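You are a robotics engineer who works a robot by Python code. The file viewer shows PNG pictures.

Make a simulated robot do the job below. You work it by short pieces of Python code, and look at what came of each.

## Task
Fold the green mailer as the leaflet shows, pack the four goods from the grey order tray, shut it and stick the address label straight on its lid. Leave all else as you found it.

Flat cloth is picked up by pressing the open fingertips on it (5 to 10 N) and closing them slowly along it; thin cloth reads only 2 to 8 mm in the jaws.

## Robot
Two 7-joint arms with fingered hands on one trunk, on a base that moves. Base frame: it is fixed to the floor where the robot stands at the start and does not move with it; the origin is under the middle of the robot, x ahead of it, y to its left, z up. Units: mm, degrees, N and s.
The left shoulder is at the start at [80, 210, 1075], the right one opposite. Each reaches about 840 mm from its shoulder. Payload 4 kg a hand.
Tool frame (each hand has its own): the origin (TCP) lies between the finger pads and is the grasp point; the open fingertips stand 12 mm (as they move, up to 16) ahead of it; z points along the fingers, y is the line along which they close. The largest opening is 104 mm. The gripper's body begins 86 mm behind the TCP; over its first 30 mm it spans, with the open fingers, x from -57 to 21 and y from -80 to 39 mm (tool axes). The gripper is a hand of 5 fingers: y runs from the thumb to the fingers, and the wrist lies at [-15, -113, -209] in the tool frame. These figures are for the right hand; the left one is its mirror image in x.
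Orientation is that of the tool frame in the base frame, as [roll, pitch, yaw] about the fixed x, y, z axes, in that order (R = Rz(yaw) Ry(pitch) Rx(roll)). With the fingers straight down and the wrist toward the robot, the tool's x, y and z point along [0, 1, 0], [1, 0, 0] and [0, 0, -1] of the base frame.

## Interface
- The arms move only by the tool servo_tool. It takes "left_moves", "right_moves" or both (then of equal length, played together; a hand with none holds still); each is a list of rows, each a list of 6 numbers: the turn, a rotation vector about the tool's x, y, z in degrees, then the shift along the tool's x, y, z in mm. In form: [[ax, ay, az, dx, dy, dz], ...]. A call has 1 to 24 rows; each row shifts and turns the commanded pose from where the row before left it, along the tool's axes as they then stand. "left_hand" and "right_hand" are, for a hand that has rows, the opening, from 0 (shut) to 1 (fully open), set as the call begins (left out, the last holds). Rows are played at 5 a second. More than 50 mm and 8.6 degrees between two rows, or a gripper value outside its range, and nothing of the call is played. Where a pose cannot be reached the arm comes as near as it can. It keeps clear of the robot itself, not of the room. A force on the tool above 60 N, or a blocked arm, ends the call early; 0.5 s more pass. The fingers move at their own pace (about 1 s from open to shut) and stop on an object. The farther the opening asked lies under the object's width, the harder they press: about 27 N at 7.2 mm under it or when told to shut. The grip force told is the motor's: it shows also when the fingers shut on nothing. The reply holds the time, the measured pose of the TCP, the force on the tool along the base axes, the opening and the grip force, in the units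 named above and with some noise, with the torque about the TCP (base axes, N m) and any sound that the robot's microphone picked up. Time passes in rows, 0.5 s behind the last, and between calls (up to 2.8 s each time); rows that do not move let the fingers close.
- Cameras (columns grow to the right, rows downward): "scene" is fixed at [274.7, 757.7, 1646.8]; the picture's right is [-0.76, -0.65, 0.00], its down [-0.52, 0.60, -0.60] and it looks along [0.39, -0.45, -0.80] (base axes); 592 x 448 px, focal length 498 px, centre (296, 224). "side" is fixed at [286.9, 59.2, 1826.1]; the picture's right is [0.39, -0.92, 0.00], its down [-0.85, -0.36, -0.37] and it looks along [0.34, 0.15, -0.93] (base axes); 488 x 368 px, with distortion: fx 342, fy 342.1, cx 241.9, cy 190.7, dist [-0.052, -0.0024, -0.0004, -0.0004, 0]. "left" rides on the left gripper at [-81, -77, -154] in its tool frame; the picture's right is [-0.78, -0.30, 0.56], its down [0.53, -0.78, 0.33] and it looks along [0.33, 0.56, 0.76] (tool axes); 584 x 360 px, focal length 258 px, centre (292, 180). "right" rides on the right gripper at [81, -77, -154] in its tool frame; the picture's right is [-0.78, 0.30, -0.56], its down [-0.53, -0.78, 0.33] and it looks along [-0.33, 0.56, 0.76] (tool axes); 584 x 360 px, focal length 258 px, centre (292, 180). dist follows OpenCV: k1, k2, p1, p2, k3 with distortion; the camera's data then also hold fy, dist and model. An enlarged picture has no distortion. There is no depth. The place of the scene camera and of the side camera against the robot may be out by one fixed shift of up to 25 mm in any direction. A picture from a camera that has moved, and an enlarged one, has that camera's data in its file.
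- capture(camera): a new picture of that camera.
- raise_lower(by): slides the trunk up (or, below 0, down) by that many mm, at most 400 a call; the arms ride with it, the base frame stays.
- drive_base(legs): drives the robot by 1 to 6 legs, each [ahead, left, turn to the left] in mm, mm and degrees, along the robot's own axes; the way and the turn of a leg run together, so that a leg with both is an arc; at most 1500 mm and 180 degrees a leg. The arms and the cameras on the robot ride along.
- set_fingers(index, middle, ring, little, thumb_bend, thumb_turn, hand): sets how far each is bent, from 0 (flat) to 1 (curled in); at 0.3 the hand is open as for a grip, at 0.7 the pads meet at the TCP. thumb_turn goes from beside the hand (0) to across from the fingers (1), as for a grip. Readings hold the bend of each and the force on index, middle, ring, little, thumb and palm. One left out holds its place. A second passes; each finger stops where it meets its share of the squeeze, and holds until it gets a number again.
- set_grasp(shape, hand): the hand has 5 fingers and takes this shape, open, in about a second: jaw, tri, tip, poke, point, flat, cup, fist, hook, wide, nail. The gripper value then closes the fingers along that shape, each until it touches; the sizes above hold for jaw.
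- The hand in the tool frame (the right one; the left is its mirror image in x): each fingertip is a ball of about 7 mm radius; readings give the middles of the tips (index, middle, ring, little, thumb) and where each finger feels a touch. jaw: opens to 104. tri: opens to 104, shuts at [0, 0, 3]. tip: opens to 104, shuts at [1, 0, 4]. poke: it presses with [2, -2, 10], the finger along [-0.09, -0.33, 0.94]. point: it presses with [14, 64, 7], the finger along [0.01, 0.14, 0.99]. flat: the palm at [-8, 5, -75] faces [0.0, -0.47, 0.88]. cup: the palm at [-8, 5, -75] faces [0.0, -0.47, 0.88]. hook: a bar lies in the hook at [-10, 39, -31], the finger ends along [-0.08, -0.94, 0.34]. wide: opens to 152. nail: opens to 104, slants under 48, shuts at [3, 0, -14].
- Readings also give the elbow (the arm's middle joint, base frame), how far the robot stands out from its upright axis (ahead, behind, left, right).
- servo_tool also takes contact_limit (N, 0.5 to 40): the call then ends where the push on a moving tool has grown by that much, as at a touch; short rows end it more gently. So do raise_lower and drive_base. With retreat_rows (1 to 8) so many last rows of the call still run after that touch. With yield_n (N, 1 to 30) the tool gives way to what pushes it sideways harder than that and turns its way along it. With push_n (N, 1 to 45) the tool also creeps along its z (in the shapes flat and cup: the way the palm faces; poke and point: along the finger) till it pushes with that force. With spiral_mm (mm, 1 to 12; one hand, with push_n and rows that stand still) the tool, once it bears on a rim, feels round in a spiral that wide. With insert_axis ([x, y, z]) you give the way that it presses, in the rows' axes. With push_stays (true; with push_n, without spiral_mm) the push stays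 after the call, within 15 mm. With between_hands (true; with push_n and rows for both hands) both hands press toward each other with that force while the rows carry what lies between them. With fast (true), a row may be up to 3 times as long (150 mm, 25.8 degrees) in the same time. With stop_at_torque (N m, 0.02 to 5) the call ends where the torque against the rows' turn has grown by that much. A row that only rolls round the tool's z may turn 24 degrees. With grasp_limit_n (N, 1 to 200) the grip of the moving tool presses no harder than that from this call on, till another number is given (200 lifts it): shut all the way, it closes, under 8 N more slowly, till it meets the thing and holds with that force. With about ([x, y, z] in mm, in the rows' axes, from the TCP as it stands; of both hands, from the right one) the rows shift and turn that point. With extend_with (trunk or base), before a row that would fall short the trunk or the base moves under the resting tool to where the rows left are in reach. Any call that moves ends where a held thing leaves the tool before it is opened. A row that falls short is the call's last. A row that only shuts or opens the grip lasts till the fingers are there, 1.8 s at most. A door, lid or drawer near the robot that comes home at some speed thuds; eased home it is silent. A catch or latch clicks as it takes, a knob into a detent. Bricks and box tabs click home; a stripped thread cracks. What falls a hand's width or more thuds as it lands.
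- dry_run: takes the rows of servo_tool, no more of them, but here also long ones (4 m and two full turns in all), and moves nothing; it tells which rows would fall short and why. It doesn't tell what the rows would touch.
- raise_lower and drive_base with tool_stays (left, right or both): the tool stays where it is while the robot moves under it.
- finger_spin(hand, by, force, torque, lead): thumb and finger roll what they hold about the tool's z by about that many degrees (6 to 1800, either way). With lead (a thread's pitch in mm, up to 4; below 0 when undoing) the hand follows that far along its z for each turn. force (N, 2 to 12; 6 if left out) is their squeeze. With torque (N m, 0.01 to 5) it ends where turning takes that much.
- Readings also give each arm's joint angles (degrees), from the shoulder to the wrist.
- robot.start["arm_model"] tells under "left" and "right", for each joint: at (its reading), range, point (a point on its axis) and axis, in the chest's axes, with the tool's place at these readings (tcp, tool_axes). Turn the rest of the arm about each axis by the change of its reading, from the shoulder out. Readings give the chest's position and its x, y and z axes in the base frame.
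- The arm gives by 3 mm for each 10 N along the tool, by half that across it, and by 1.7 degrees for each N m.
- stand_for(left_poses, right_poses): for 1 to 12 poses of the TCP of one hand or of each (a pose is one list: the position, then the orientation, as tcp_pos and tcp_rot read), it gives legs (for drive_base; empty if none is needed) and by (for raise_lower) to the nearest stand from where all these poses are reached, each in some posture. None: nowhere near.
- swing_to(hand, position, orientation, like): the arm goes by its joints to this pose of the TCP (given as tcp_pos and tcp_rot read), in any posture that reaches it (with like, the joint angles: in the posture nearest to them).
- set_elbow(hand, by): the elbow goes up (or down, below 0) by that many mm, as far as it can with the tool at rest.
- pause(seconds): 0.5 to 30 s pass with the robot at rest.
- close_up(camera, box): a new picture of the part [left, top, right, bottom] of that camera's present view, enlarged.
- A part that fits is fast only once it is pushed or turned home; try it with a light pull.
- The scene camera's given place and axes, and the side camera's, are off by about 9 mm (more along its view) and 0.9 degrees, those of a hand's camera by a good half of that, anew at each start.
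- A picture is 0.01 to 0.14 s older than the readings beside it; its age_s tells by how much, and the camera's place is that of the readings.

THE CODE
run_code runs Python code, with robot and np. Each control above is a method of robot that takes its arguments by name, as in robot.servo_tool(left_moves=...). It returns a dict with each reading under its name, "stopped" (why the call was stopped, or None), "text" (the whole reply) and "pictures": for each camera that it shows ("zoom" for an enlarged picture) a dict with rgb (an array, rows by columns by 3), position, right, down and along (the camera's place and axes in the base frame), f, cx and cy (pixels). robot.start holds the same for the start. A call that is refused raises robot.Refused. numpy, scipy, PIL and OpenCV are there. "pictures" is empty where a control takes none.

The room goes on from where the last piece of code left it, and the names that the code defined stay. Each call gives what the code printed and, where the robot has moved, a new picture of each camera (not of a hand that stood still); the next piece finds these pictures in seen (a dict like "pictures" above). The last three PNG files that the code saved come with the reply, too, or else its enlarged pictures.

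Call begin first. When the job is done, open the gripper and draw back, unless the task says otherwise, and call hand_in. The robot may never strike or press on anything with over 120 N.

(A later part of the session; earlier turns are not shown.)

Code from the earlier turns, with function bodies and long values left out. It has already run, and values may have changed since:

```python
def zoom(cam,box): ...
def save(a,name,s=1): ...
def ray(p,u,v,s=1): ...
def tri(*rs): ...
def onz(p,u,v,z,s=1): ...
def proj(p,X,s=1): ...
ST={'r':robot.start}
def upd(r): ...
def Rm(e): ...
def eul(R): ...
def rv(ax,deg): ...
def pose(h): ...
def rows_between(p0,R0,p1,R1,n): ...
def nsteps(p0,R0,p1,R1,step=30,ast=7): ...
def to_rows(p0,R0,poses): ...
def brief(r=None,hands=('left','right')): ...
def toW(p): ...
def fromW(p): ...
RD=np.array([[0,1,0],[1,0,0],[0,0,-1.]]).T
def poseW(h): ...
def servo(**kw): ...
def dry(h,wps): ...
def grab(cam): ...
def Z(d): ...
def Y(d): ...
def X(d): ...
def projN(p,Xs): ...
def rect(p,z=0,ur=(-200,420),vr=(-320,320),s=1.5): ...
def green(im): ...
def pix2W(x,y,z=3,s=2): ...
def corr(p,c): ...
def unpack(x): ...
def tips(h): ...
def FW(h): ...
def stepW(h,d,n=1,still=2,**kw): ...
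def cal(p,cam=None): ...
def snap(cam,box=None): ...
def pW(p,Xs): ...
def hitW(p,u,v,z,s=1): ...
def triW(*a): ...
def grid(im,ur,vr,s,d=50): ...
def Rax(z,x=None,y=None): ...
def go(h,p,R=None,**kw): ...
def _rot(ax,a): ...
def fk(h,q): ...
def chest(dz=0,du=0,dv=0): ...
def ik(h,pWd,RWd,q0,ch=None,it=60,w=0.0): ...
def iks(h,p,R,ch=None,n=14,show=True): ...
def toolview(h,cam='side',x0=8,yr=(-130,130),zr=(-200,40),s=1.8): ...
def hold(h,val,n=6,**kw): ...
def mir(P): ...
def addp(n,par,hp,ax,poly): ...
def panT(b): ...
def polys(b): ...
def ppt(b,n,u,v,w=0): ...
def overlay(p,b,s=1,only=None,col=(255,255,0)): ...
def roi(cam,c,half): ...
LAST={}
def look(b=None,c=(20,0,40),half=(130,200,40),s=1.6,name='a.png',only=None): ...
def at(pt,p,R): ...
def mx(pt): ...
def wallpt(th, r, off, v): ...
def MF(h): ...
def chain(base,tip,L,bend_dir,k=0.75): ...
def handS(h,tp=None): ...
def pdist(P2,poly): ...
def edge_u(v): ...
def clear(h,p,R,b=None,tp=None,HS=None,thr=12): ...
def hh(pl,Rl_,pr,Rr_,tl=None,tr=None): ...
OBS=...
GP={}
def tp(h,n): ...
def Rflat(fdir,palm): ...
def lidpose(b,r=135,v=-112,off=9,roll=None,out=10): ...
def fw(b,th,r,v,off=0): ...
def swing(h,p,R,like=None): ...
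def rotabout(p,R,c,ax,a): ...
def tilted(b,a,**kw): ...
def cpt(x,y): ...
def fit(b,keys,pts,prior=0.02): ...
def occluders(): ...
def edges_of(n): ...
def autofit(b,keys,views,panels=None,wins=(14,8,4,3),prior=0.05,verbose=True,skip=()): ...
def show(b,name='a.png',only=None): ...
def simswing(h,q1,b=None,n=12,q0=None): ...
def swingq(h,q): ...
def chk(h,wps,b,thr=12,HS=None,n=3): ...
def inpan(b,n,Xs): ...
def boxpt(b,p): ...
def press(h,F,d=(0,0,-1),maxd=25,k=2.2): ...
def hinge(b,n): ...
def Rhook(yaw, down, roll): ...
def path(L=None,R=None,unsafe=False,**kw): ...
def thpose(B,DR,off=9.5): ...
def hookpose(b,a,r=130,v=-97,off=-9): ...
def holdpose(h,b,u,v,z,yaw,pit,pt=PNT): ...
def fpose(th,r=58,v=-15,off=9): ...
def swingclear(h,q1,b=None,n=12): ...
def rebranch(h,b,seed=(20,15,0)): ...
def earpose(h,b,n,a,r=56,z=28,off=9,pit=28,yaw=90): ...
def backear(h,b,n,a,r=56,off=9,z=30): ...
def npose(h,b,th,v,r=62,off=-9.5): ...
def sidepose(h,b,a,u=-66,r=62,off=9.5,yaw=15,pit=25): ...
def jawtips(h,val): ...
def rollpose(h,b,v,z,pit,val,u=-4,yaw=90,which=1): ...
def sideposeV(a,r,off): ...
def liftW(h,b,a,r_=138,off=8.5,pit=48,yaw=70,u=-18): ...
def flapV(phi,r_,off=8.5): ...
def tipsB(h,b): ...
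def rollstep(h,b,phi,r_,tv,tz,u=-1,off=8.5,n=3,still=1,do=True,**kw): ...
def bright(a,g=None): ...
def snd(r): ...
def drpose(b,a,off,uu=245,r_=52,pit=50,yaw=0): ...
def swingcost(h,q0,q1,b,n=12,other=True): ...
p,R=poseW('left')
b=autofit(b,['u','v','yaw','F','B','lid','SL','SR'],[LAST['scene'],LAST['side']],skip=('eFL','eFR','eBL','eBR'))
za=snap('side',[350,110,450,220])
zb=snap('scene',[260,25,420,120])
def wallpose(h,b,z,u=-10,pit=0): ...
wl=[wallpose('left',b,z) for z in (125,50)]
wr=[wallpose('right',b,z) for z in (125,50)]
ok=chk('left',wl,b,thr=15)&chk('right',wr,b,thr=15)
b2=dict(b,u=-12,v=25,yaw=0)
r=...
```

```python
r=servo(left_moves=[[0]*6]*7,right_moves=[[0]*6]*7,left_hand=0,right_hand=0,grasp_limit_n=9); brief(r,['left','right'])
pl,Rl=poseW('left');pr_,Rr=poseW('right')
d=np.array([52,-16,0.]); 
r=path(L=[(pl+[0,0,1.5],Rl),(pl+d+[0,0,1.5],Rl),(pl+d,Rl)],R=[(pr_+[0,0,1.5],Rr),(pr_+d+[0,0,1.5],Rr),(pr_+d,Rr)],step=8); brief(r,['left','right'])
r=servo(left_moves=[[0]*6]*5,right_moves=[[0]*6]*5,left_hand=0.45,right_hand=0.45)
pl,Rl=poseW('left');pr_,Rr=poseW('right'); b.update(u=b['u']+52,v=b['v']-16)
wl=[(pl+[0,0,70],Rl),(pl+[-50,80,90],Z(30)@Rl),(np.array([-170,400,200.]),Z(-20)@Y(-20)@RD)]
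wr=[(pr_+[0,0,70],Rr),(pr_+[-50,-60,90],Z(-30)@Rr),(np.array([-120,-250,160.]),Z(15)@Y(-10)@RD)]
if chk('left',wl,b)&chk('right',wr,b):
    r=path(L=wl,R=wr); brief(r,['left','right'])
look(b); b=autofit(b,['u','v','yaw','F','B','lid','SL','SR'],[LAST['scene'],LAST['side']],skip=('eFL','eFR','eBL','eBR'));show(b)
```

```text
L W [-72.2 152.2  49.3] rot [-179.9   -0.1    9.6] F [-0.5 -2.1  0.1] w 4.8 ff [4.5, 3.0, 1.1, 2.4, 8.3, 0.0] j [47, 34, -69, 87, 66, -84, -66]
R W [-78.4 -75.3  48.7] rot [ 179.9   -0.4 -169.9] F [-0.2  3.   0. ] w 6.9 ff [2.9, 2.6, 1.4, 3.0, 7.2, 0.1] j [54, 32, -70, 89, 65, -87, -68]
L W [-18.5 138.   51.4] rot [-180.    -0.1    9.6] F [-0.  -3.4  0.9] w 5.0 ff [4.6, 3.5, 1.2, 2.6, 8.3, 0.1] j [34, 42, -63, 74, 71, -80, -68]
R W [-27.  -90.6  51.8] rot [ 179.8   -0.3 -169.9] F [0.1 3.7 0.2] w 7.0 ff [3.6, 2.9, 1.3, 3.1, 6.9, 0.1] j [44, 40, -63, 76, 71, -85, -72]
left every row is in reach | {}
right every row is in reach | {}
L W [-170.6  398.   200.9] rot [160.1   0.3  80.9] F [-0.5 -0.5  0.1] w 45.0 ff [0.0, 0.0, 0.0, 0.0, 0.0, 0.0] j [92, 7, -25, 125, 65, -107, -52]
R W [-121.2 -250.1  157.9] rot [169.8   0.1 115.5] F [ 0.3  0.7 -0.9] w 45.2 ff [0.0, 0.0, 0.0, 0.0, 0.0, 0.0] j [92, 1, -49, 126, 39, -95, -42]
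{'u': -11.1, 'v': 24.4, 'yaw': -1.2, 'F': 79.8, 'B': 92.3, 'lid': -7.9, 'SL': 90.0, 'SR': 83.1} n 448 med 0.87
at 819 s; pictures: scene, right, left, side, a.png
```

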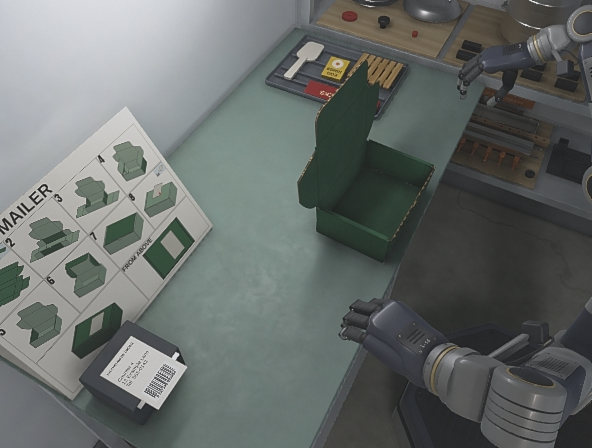

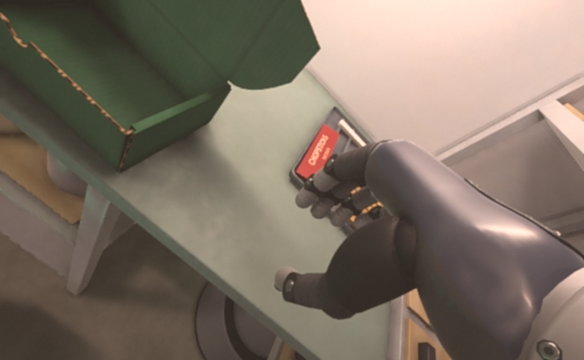

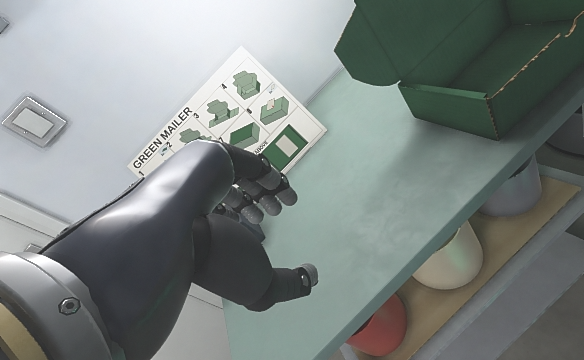

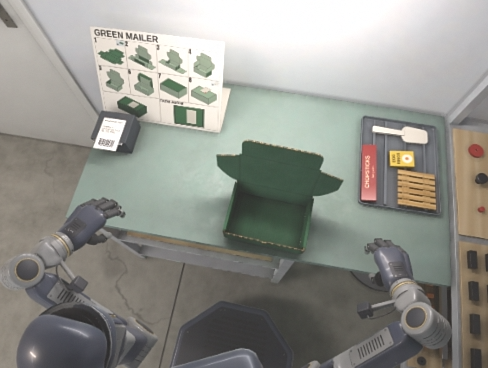

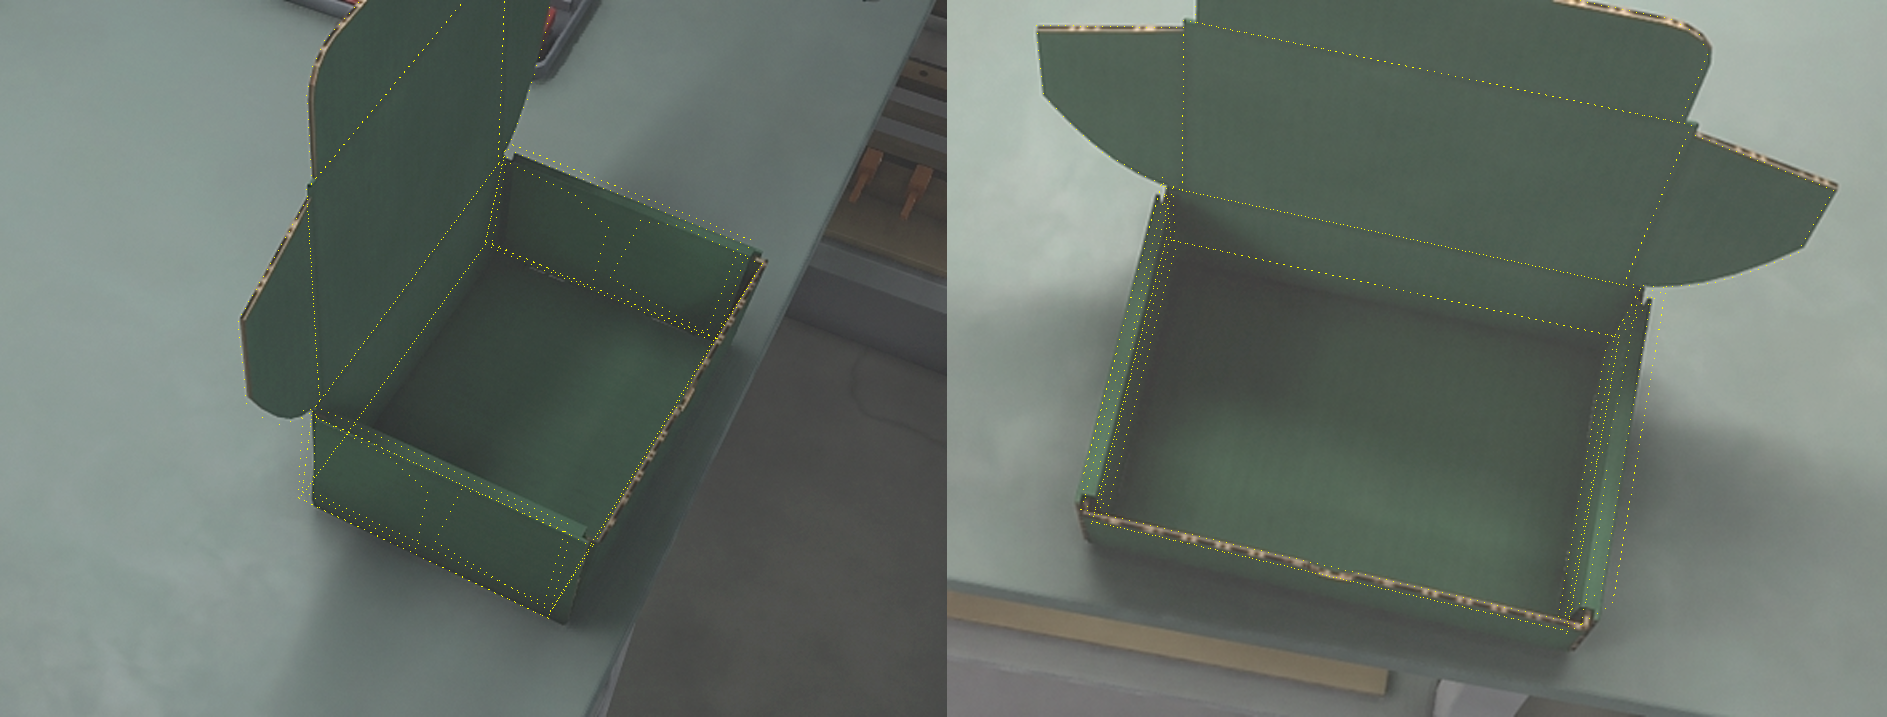

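```python
EARS=('eFL','eFR','eBL','eBR')
b.update(F=87,B=85,lid=-1.5,SL=90,SR=88.5,u=-18)
b=autofit(b,['u','v','yaw'],[LAST['scene'],LAST['side']],skip=EARS)
vl=snap('left');vr=snap('right')
b=autofit(b,['u','v','yaw','F','B','lid'],[LAST['scene'],LAST['side'],vl,vr],skip=EARS,wins=(4,3,3),prior=0.3);show(b)
save(np.hstack([overlay(vl,b,1.6),overlay(vr,b,1.6)]),'b.png')
r=ST['r']; print(r['robot x, y, heading'],r['stands out'],chest()[0], r['trunk travel left (down, up)'])
```

```text
{'u': -21.0, 'v': 24.5, 'yaw': -1.1} n 491 med 0.69
{'u': -20.9, 'v': 24.5, 'yaw': -1.1, 'F': 87.4, 'B': 84.6, 'lid': -0.0} n 813 med 0.86
[110.2, 53.3, 10.8] [437.0, 270.0, 478.0, 411.0] [-495.3   53.8  448.8] [-605.0, 235.0]
at 819 s; pictures: a.png, b.png
```

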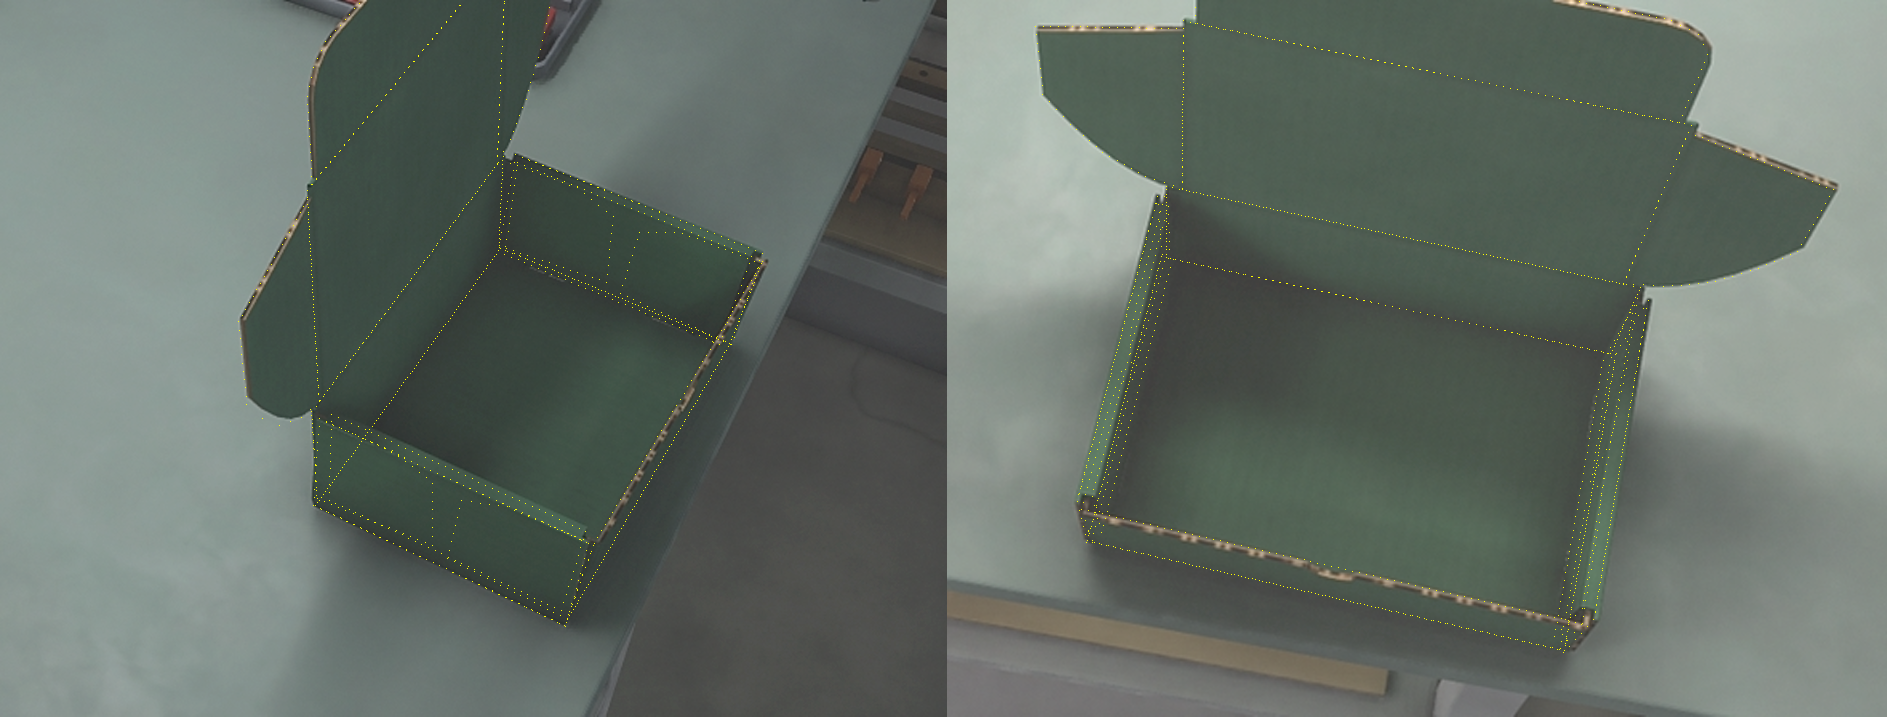

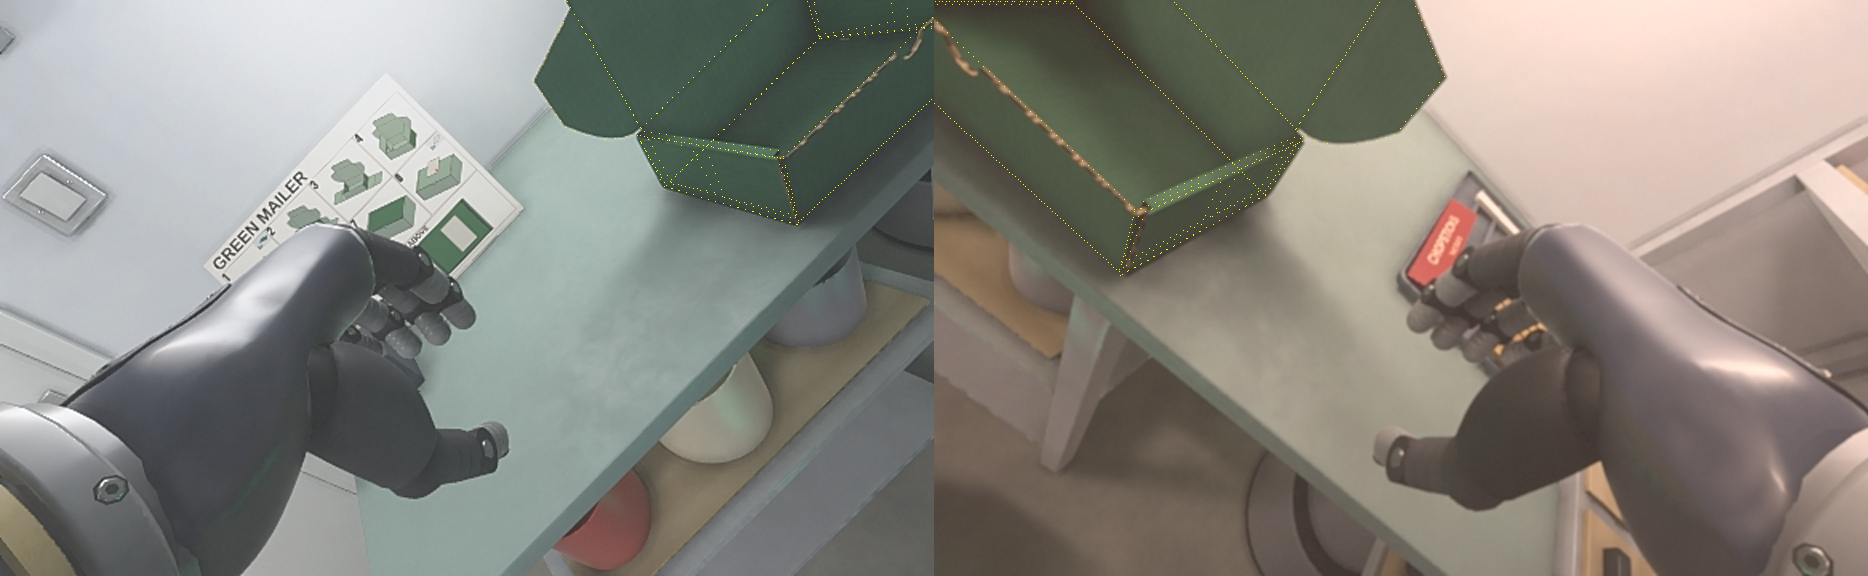

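```python
print('leg foot',hitW(vr,(1055-934)/1.6,468/1.6,-781).round(),'bin front',hitW(vr,(1250-934)/1.6,500/1.6,-781).round(),hitW(vr,(1290-934)/1.6,570/1.6,-781).round())
sc=snap('scene');sd=snap('side')
print('base pts',[hitW(sd,*q,-650).round() for q in ((178,330),(222,301),(265,310),(293,345))])
TG={'chop':((205,-280,12),93),'chopup':((205,-280,110),93),'pad':((373,-340,13),3),'padup':((373,-340,70),3),'tri':((177,-430,12),2.5),'egg':((276,-372,15),6),'pl0':((-10,24,12),0),'pl0up':((-20,24,120),0),'pl90':((-15,24,30),90),'pl90up':((-15,24,120),90)}
c0,Rc0=chest()
for cu,cv,cz in ((-420,-40,400),(-400,-60,380),(-380,-60,400),(-400,-60,320),(-380,-80,350)):
    ch=(np.array([cu,cv,cz],float),Rc0); out=[]
    for k,(p,yw) in TG.items():
        s=iks('right',p,Z(yw)@RD,ch=ch,n=8,show=False)
        s=[x for x in s if x[2][1]>-480]
        out.append(f"{k}:{round(s[0][1]) if s else '-'}")
    print(cu,cv,cz,' '.join(out))
```

```text
leg foot [ -92.  -84. -781.] bin front [  77. -434. -781.] [  19. -608. -781.]
base pts [array([-417.,  325., -650.]), array([-249.,  157., -650.]), array([-246.,  -48., -650.]), array([-369., -200., -650.])]
-420 -40 400 chop:- chopup:12 pad:- padup:- tri:54 egg:35 pl0:33 pl0up:17 pl90:36 pl90up:45
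-400 -60 380 chop:19 chopup:22 pad:- padup:3 tri:51 egg:48 pl0:27 pl0up:14 pl90:29 pl90up:45
-380 -60 400 chop:27 chopup:32 pad:5 padup:19 tri:50 egg:53 pl0:26 pl0up:16 pl90:40 pl90up:45
-400 -60 320 chop:27 chopup:18 pad:3 padup:12 tri:43 egg:52 pl0:18 pl0up:21 pl90:45 pl90up:42
-380 -80 350 chop:34 chopup:23 pad:20 padup:27 tri:44 egg:53 pl0:21 pl0up:20 pl90:42 pl90up:44
at 819 s; pictures: none, as the robot has not moved
```

```python
pl,Rl=poseW('left');pr_,Rr=poseW('right')
wl=[(pl+[-10,70,30],Rl)];wr=[(pr_+[20,10,30],Rr)]
if chk('left',wl,b)&chk('right',wr,b): r=path(L=wl,R=wr)
r=upd(robot.drive_base(legs=[[40,-134,0],[65,0,0]])); print(r['stopped'],r['robot x, y, heading'],snd(r))
r=upd(robot.raise_lower(by=-75)); print(r['stopped'],chest()[0],r['stands out']); brief(r,['left','right']); print(toW(r['right_elbow']),toW(r['left_elbow']))
vr=snap('right');save(vr['rgb'],'b.png',2)
```

```text
left every row is in reach | {}
right every row is in reach | {}
None [236.5, -56.4, 11.0] ['t: 822.6']
None [-392.1  -79.4  373.6] [456.0, 270.0, 549.0, 395.0]
L W [-77.7 338.  154.9] rot [160.2   0.3  80.9] F [-0.1 -0.5  0.2] w 45.0 ff [0.0, 0.1, 0.1, 0.1, 0.0, 0.1] j [92, 23, -20, 113, 74, -110, -49]
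R W [   1.5 -374.2  114.3] rot [169.8   0.5 115.6] F [ 0.2 -1.4 -0.4] w 45.2 ff [0.0, 0.0, 0.0, 0.0, 0.0, 0.0] j [85, 12, -51, 127, 41, -94, -28]
[-323.3 -341.3   77.2] [-328.2  230.1   92.4]
at 824 s; pictures: scene, right, left, side, b.png
```

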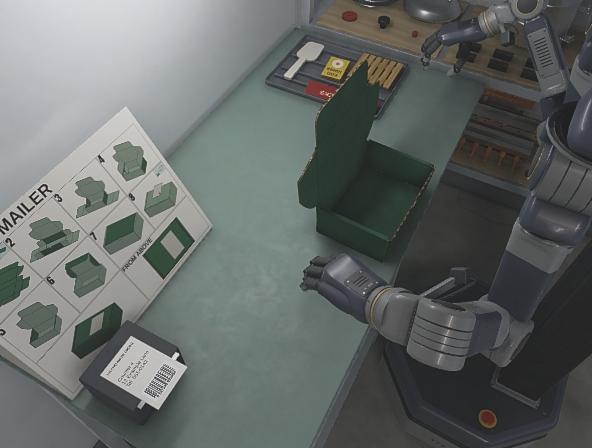

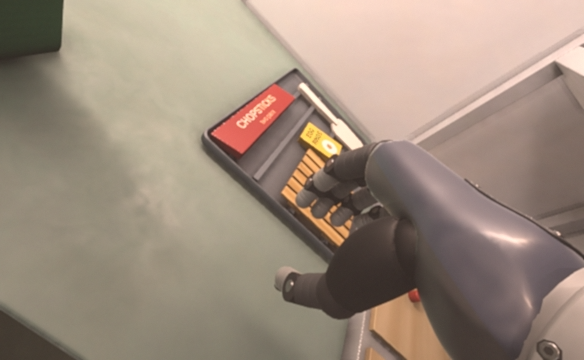

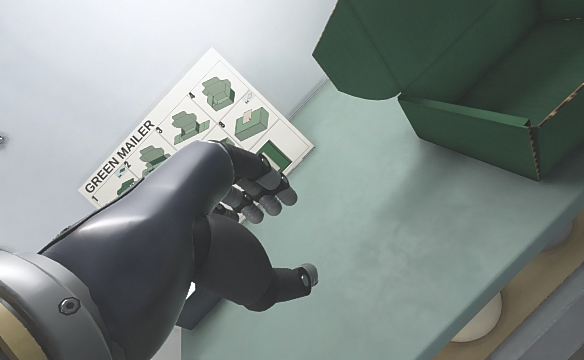

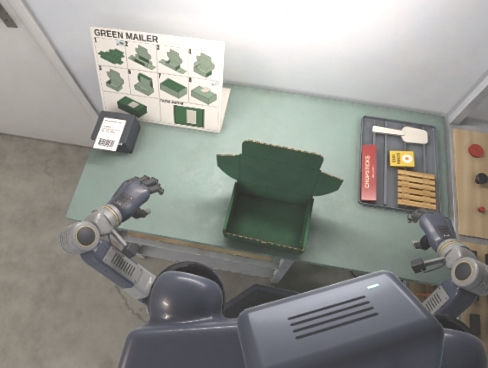

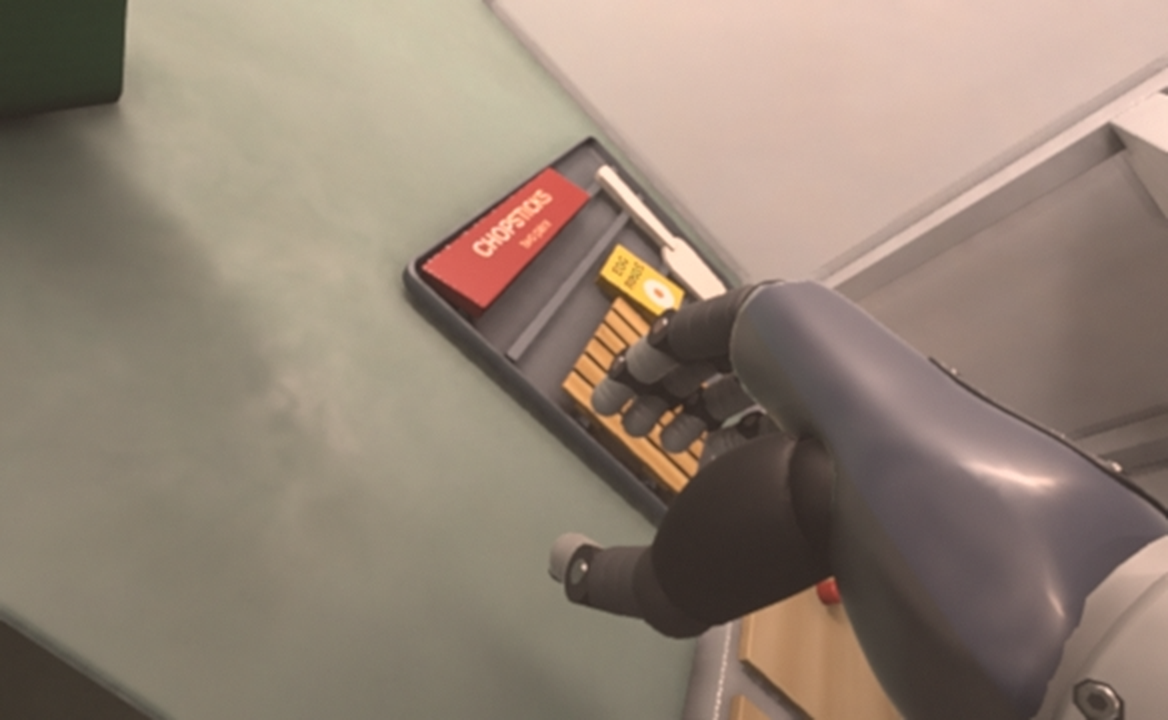

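```python
w=[(np.array([60,-310,110.]),Z(50)@Y(-5)@RD),(np.array([185,-285,85.]),Z(93)@RD)]
if chk('right',w,b,thr=30):
    r=path(R=w[:1]); print(toW(r['right_elbow'])); r=path(R=w[1:]); brief(r,['right']); print(toW(r['right_elbow']))
vr=snap('right');save(vr['rgb'],'b.png',2)
```

```text
right every row is in reach | {}
[-248.6 -447.2  127.1]
R W [ 183.3 -284.7   82.6] rot [ 179.9   -0.5 -166.2] F [0.  0.  0.1] w 45.2 ff [0.1, 0.0, 0.1, 0.1, 0.0, 0.1] j [30, 65, -50, 47, 82, -96, -84]
[ -88.9 -436.6  236.1]
at 828 s; pictures: scene, right, side, b.png
```

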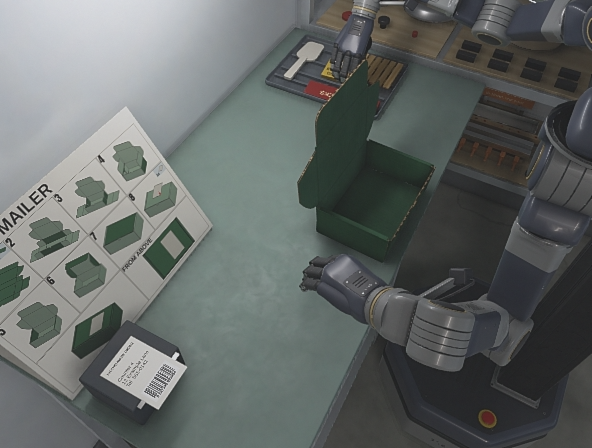

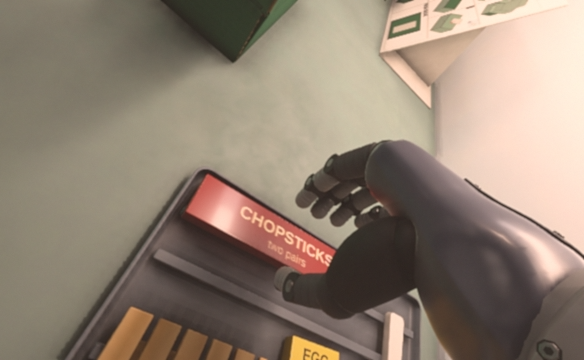

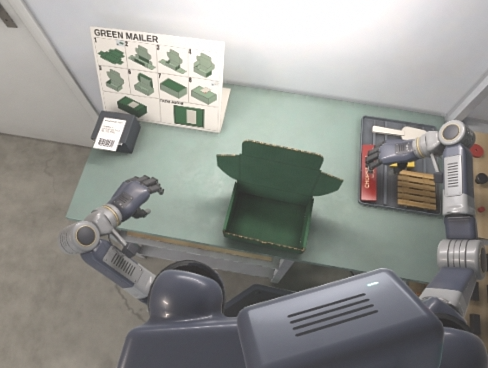

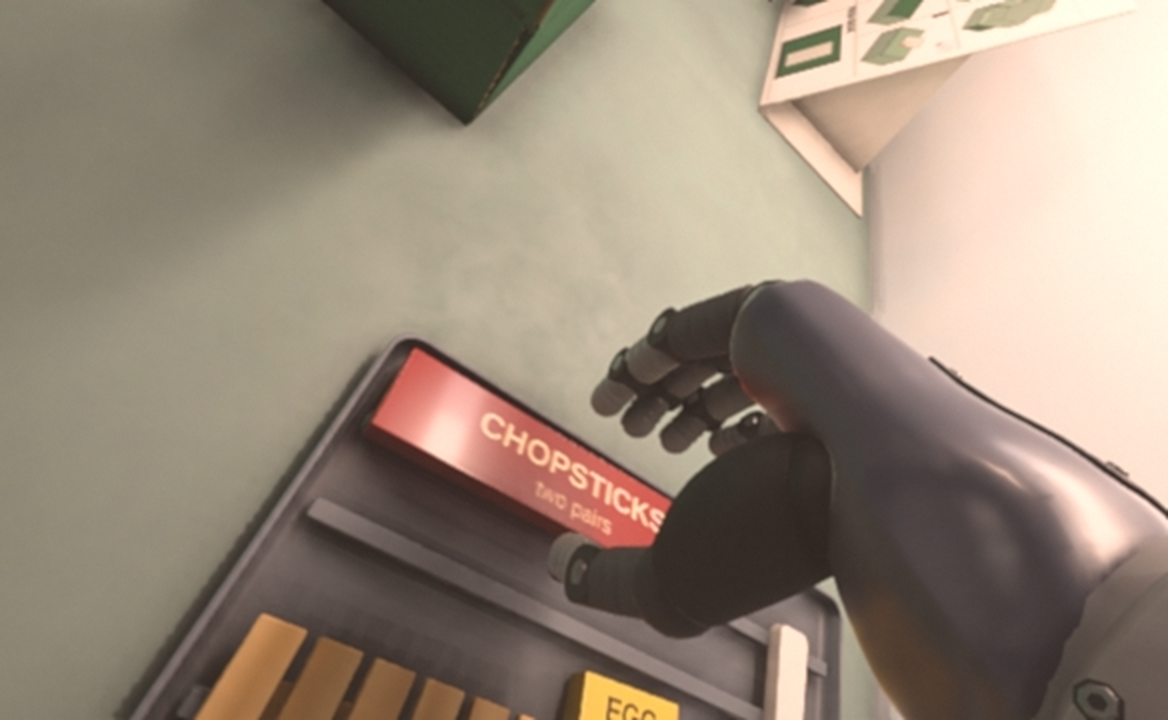

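```python
zr=snap('right',[140,155,290,275]); zs=snap('side',[350,165,410,215]); zc=snap('scene',[260,60,350,115])
print(zr['rgb'].shape,zs['rgb'].shape,zc['rgb'].shape)
save(bright(zr['rgb'],1.3),'a.png',2); save(zs['rgb'],'b.png',2.5); save(bright(zc['rgb'],1.6),'c.png',2)
```

```text
(360, 584, 3) (372, 488, 3) (448, 592, 3)
at 828 s; pictures: a.png, b.png, c.png
```

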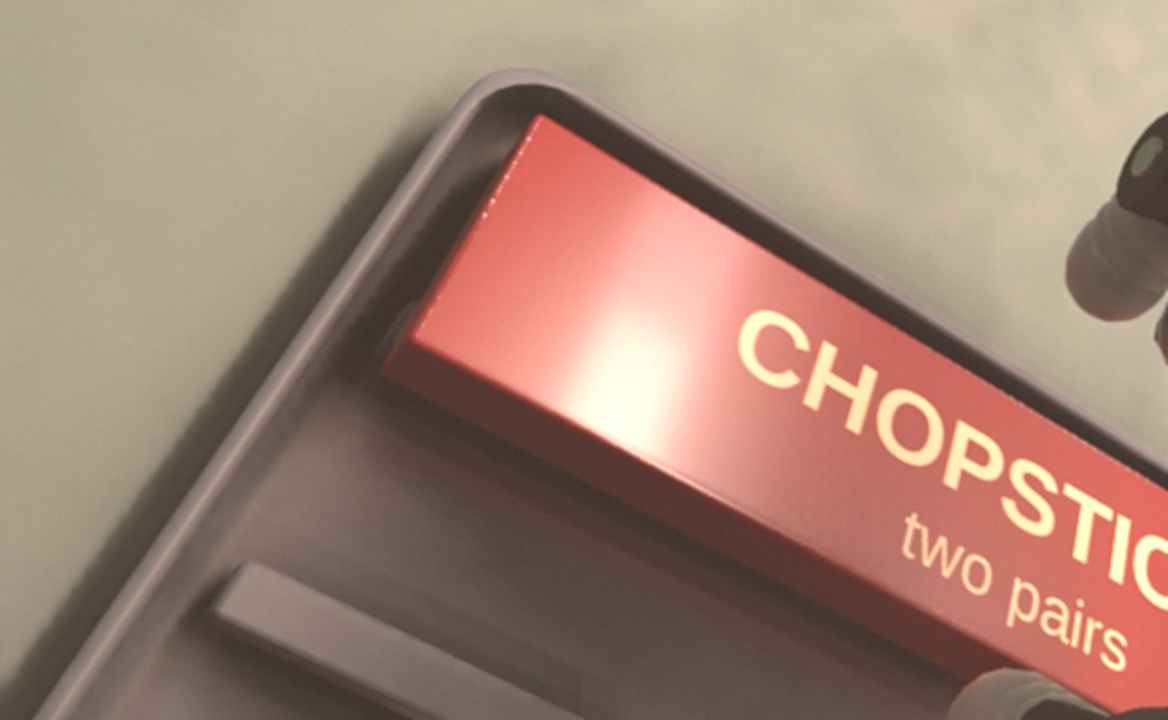

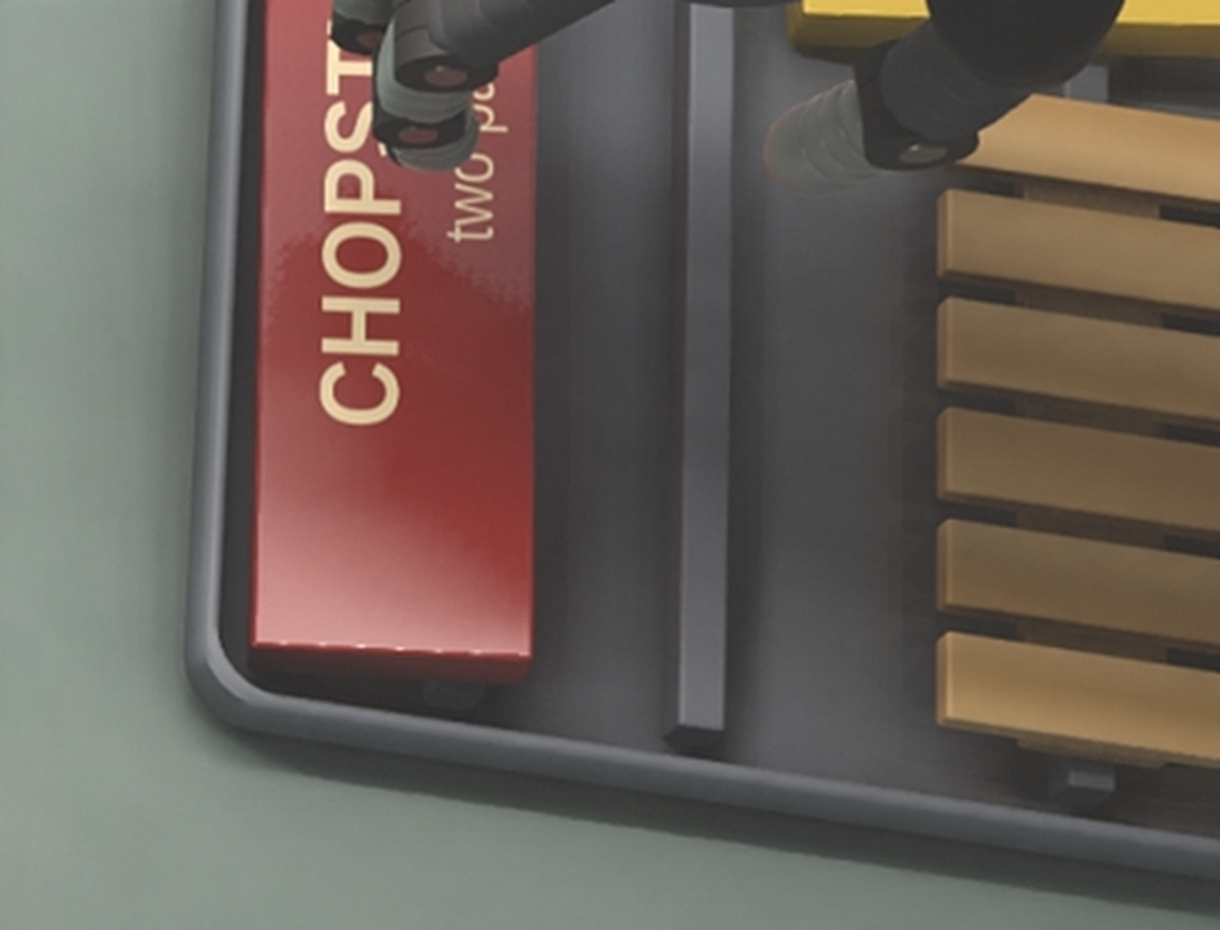

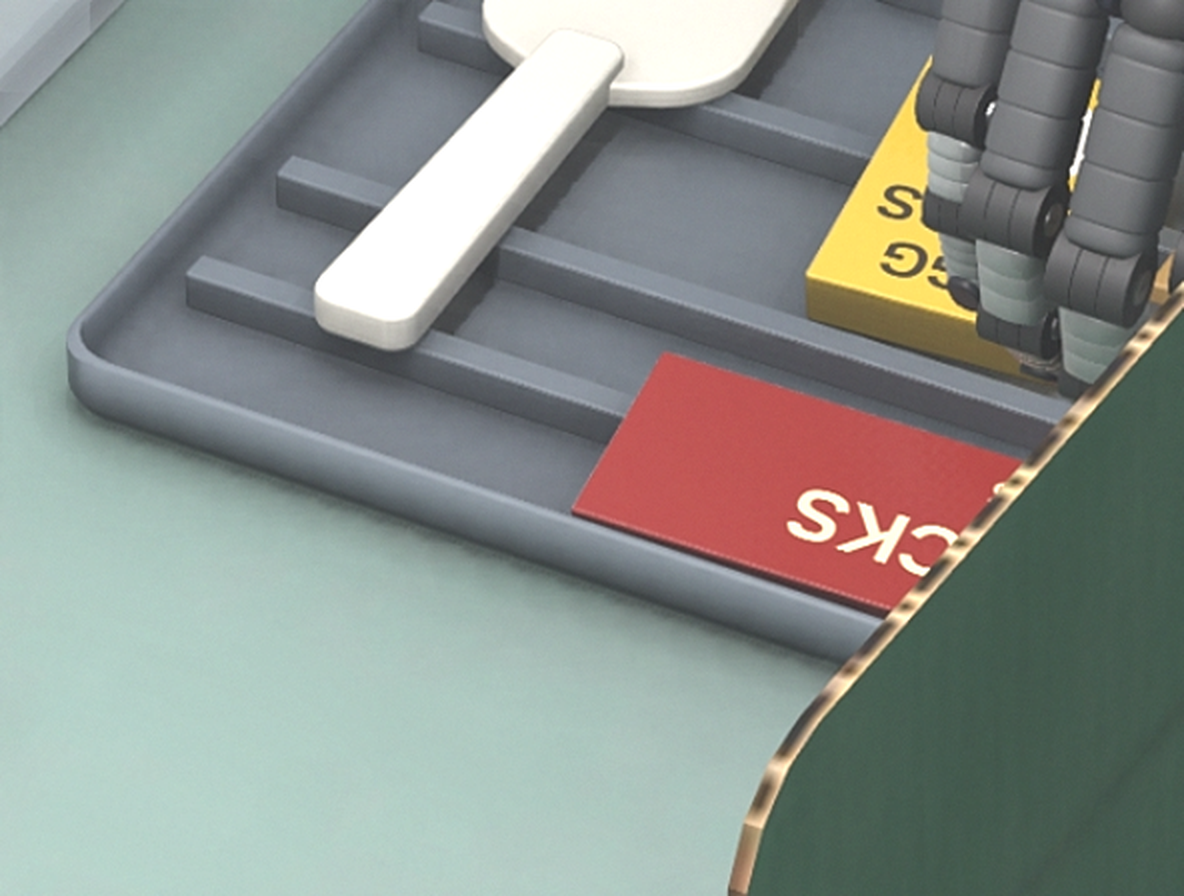

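```python
for n,a,c in (('fl',(540,115),(252,644)),('fr',(412,337),(531,657)),('fr bottom',(385,371),(527,680)),('rim corner',(505,75),(212,690)),('rib L',(243,565),(679,725)),('rib R',(216,608),(723,729))):
    print(n,triW((zr,*a,2),(zs,*c,2.5)))
for z in (10,12,14,16):
    print(z,'rim: right cam',hitW(zr,850,268,z,2).round(1),'side',hitW(zs,208,450,z,2.5).round(1),'scene',hitW(zc,700,565,z,2).round(1),hitW(zc,300,425,z,2).round(1))
```

```text
fl (array([ 108.3, -251.5,   16.5]), array([2.8, 2.8]))
fr (array([ 111.3, -294.5,   26.2]), array([2.7, 2.7]))
fr bottom (array([ 111.4, -297.2,   16.4]), array([2.8, 2.8]))
rim corner (array([ 100.7, -246.7,   11.8]), array([2.9, 2.9]))
rib L (array([ 111.7, -325.6,    8.1]), array([2.5, 2.5]))
rib R (array([ 111.7, -332. ,   10.2]), array([2.7, 2.7]))
10 rim: right cam [ 167.9 -237.5   10. ] side [ 142.8 -243.8   10. ] scene [ 276.1 -243.2   10. ] [ 369. -241.   10.]
12 rim: right cam [ 167.3 -238.7   12. ] side [ 141.8 -243.3   12. ] scene [ 275.  -240.9   12. ] [ 367.6 -238.8   12. ]
14 rim: right cam [ 166.7 -239.8   14. ] side [ 140.9 -242.7   14. ] scene [ 273.8 -238.6   14. ] [ 366.2 -236.5   14. ]
16 rim: right cam [ 166.2 -240.9   16. ] side [ 140.  -242.2   16. ] scene [ 272.6 -236.3   16. ] [ 364.8 -234.2   16. ]
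at 828 s; pictures: none, as the robot has not moved
```

```python
OBS['tray']=((90,-520,0),(420,-235,20))
r=hold('right',0.62,n=4); T=np.array(r['right_fingertips']); print(T)
Rc_=Z(93.4)@RD
r=path(R=[at(T[1],(211,-240,45),Rc_)]); r=path(R=[at(T[1],(211,-240,28),Rc_)],step=6); print(tips('right').round(1))
r=stepW('right',(0,0,-12),n=12,still=0,contact_limit=1.2); print(r['stopped']); brief(r,['right']); print(tips('right').round(1), r['right_touch'])
zr=snap('right',[170,120,370,300]); save(bright(zr['rgb'],1.3),'a.png',2)
```

```text
[[  6.6  38.9   3.6]
 [-10.7  39.    4.4]
 [-28.6  40.1  -0.4]
 [-42.4  41.9 -12.2]
 [  0.1 -40.3   2.6]]
[[ 191.8 -240.8   30.1]
 [ 209.1 -239.7   29.3]
 [ 226.8 -237.5   34.1]
 [ 240.5 -234.8   45.9]
 [ 203.  -319.5   31.3]]
extra {'stopped in row 8 (right hand)': "the force on the tool changed by as much as was asked; the commanded pose now lies on the row's line, as far along as the tool got"}
stopped in row 8 (right hand): the force on the tool changed by as much as was asked; the commanded pose now lies on the row's line, as far along as the tool got
R W [ 202.2 -279.3   28.2] rot [-179.8    0.1 -165.8] F [-0.7  0.8 -0.6] w 64.0 ff [0.0, 0.2, 0.0, 0.0, 0.0, 0.0] j [25, 64, -50, 35, 80, -90, -93]
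STOPPED: stopped in row 8 (right hand): the force on the tool changed by as much as was asked; the commanded pose now lies on the row's line, as far along as the tool got
Traceback (most recent call last):
  File "code127", line 5, in <module>
    r=stepW('right',(0,0,-12),n=12,still=0,contact_limit=1.2); print(r['stopped']); brief(r,['right']); print(tips('right').round(1), r['right_touch'])
                                                                                                                                      ~^^^^^^^^^^^^^^^
KeyError: 'right_touch'
at 834 s; pictures: scene, right, side
```

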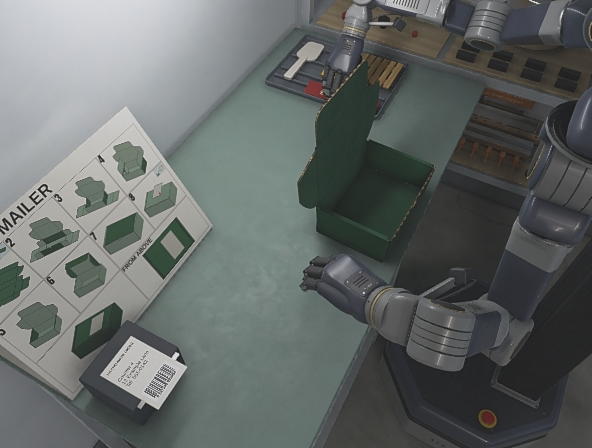

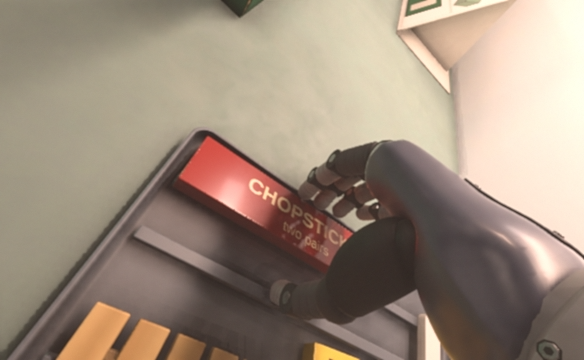

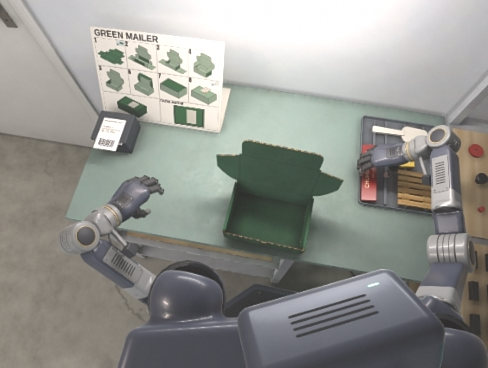

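```python
r=upd(robot.pause(seconds=0.5)); print(tips('right').round(1), r['right_finger forces'],MF('right'),r.get('right_touch'))
zr=snap('right',[240,140,400,250]); save(bright(zr['rgb'],1.5),'a.png',2)
zs=snap('side',[350,140,410,190]); save(zs['rgb'],'b.png',2.5)
zc=snap('scene',[295,65,345,105]); save(bright(zc['rgb'],1.6),'c.png',2)
```

```text
[[ 193.3 -240.9   24.4]
 [ 211.2 -238.9   23.3]
 [ 228.4 -237.6   28.4]
 [ 242.  -234.9   40.3]
 [ 204.5 -319.5   25.8]] [0.0, 0.0, 0.0, 0.1, 0.0, 0.0] [-0.1 -0.5  0.1] None
at 834 s; pictures: scene, side, a.png, b.png, c.png
```

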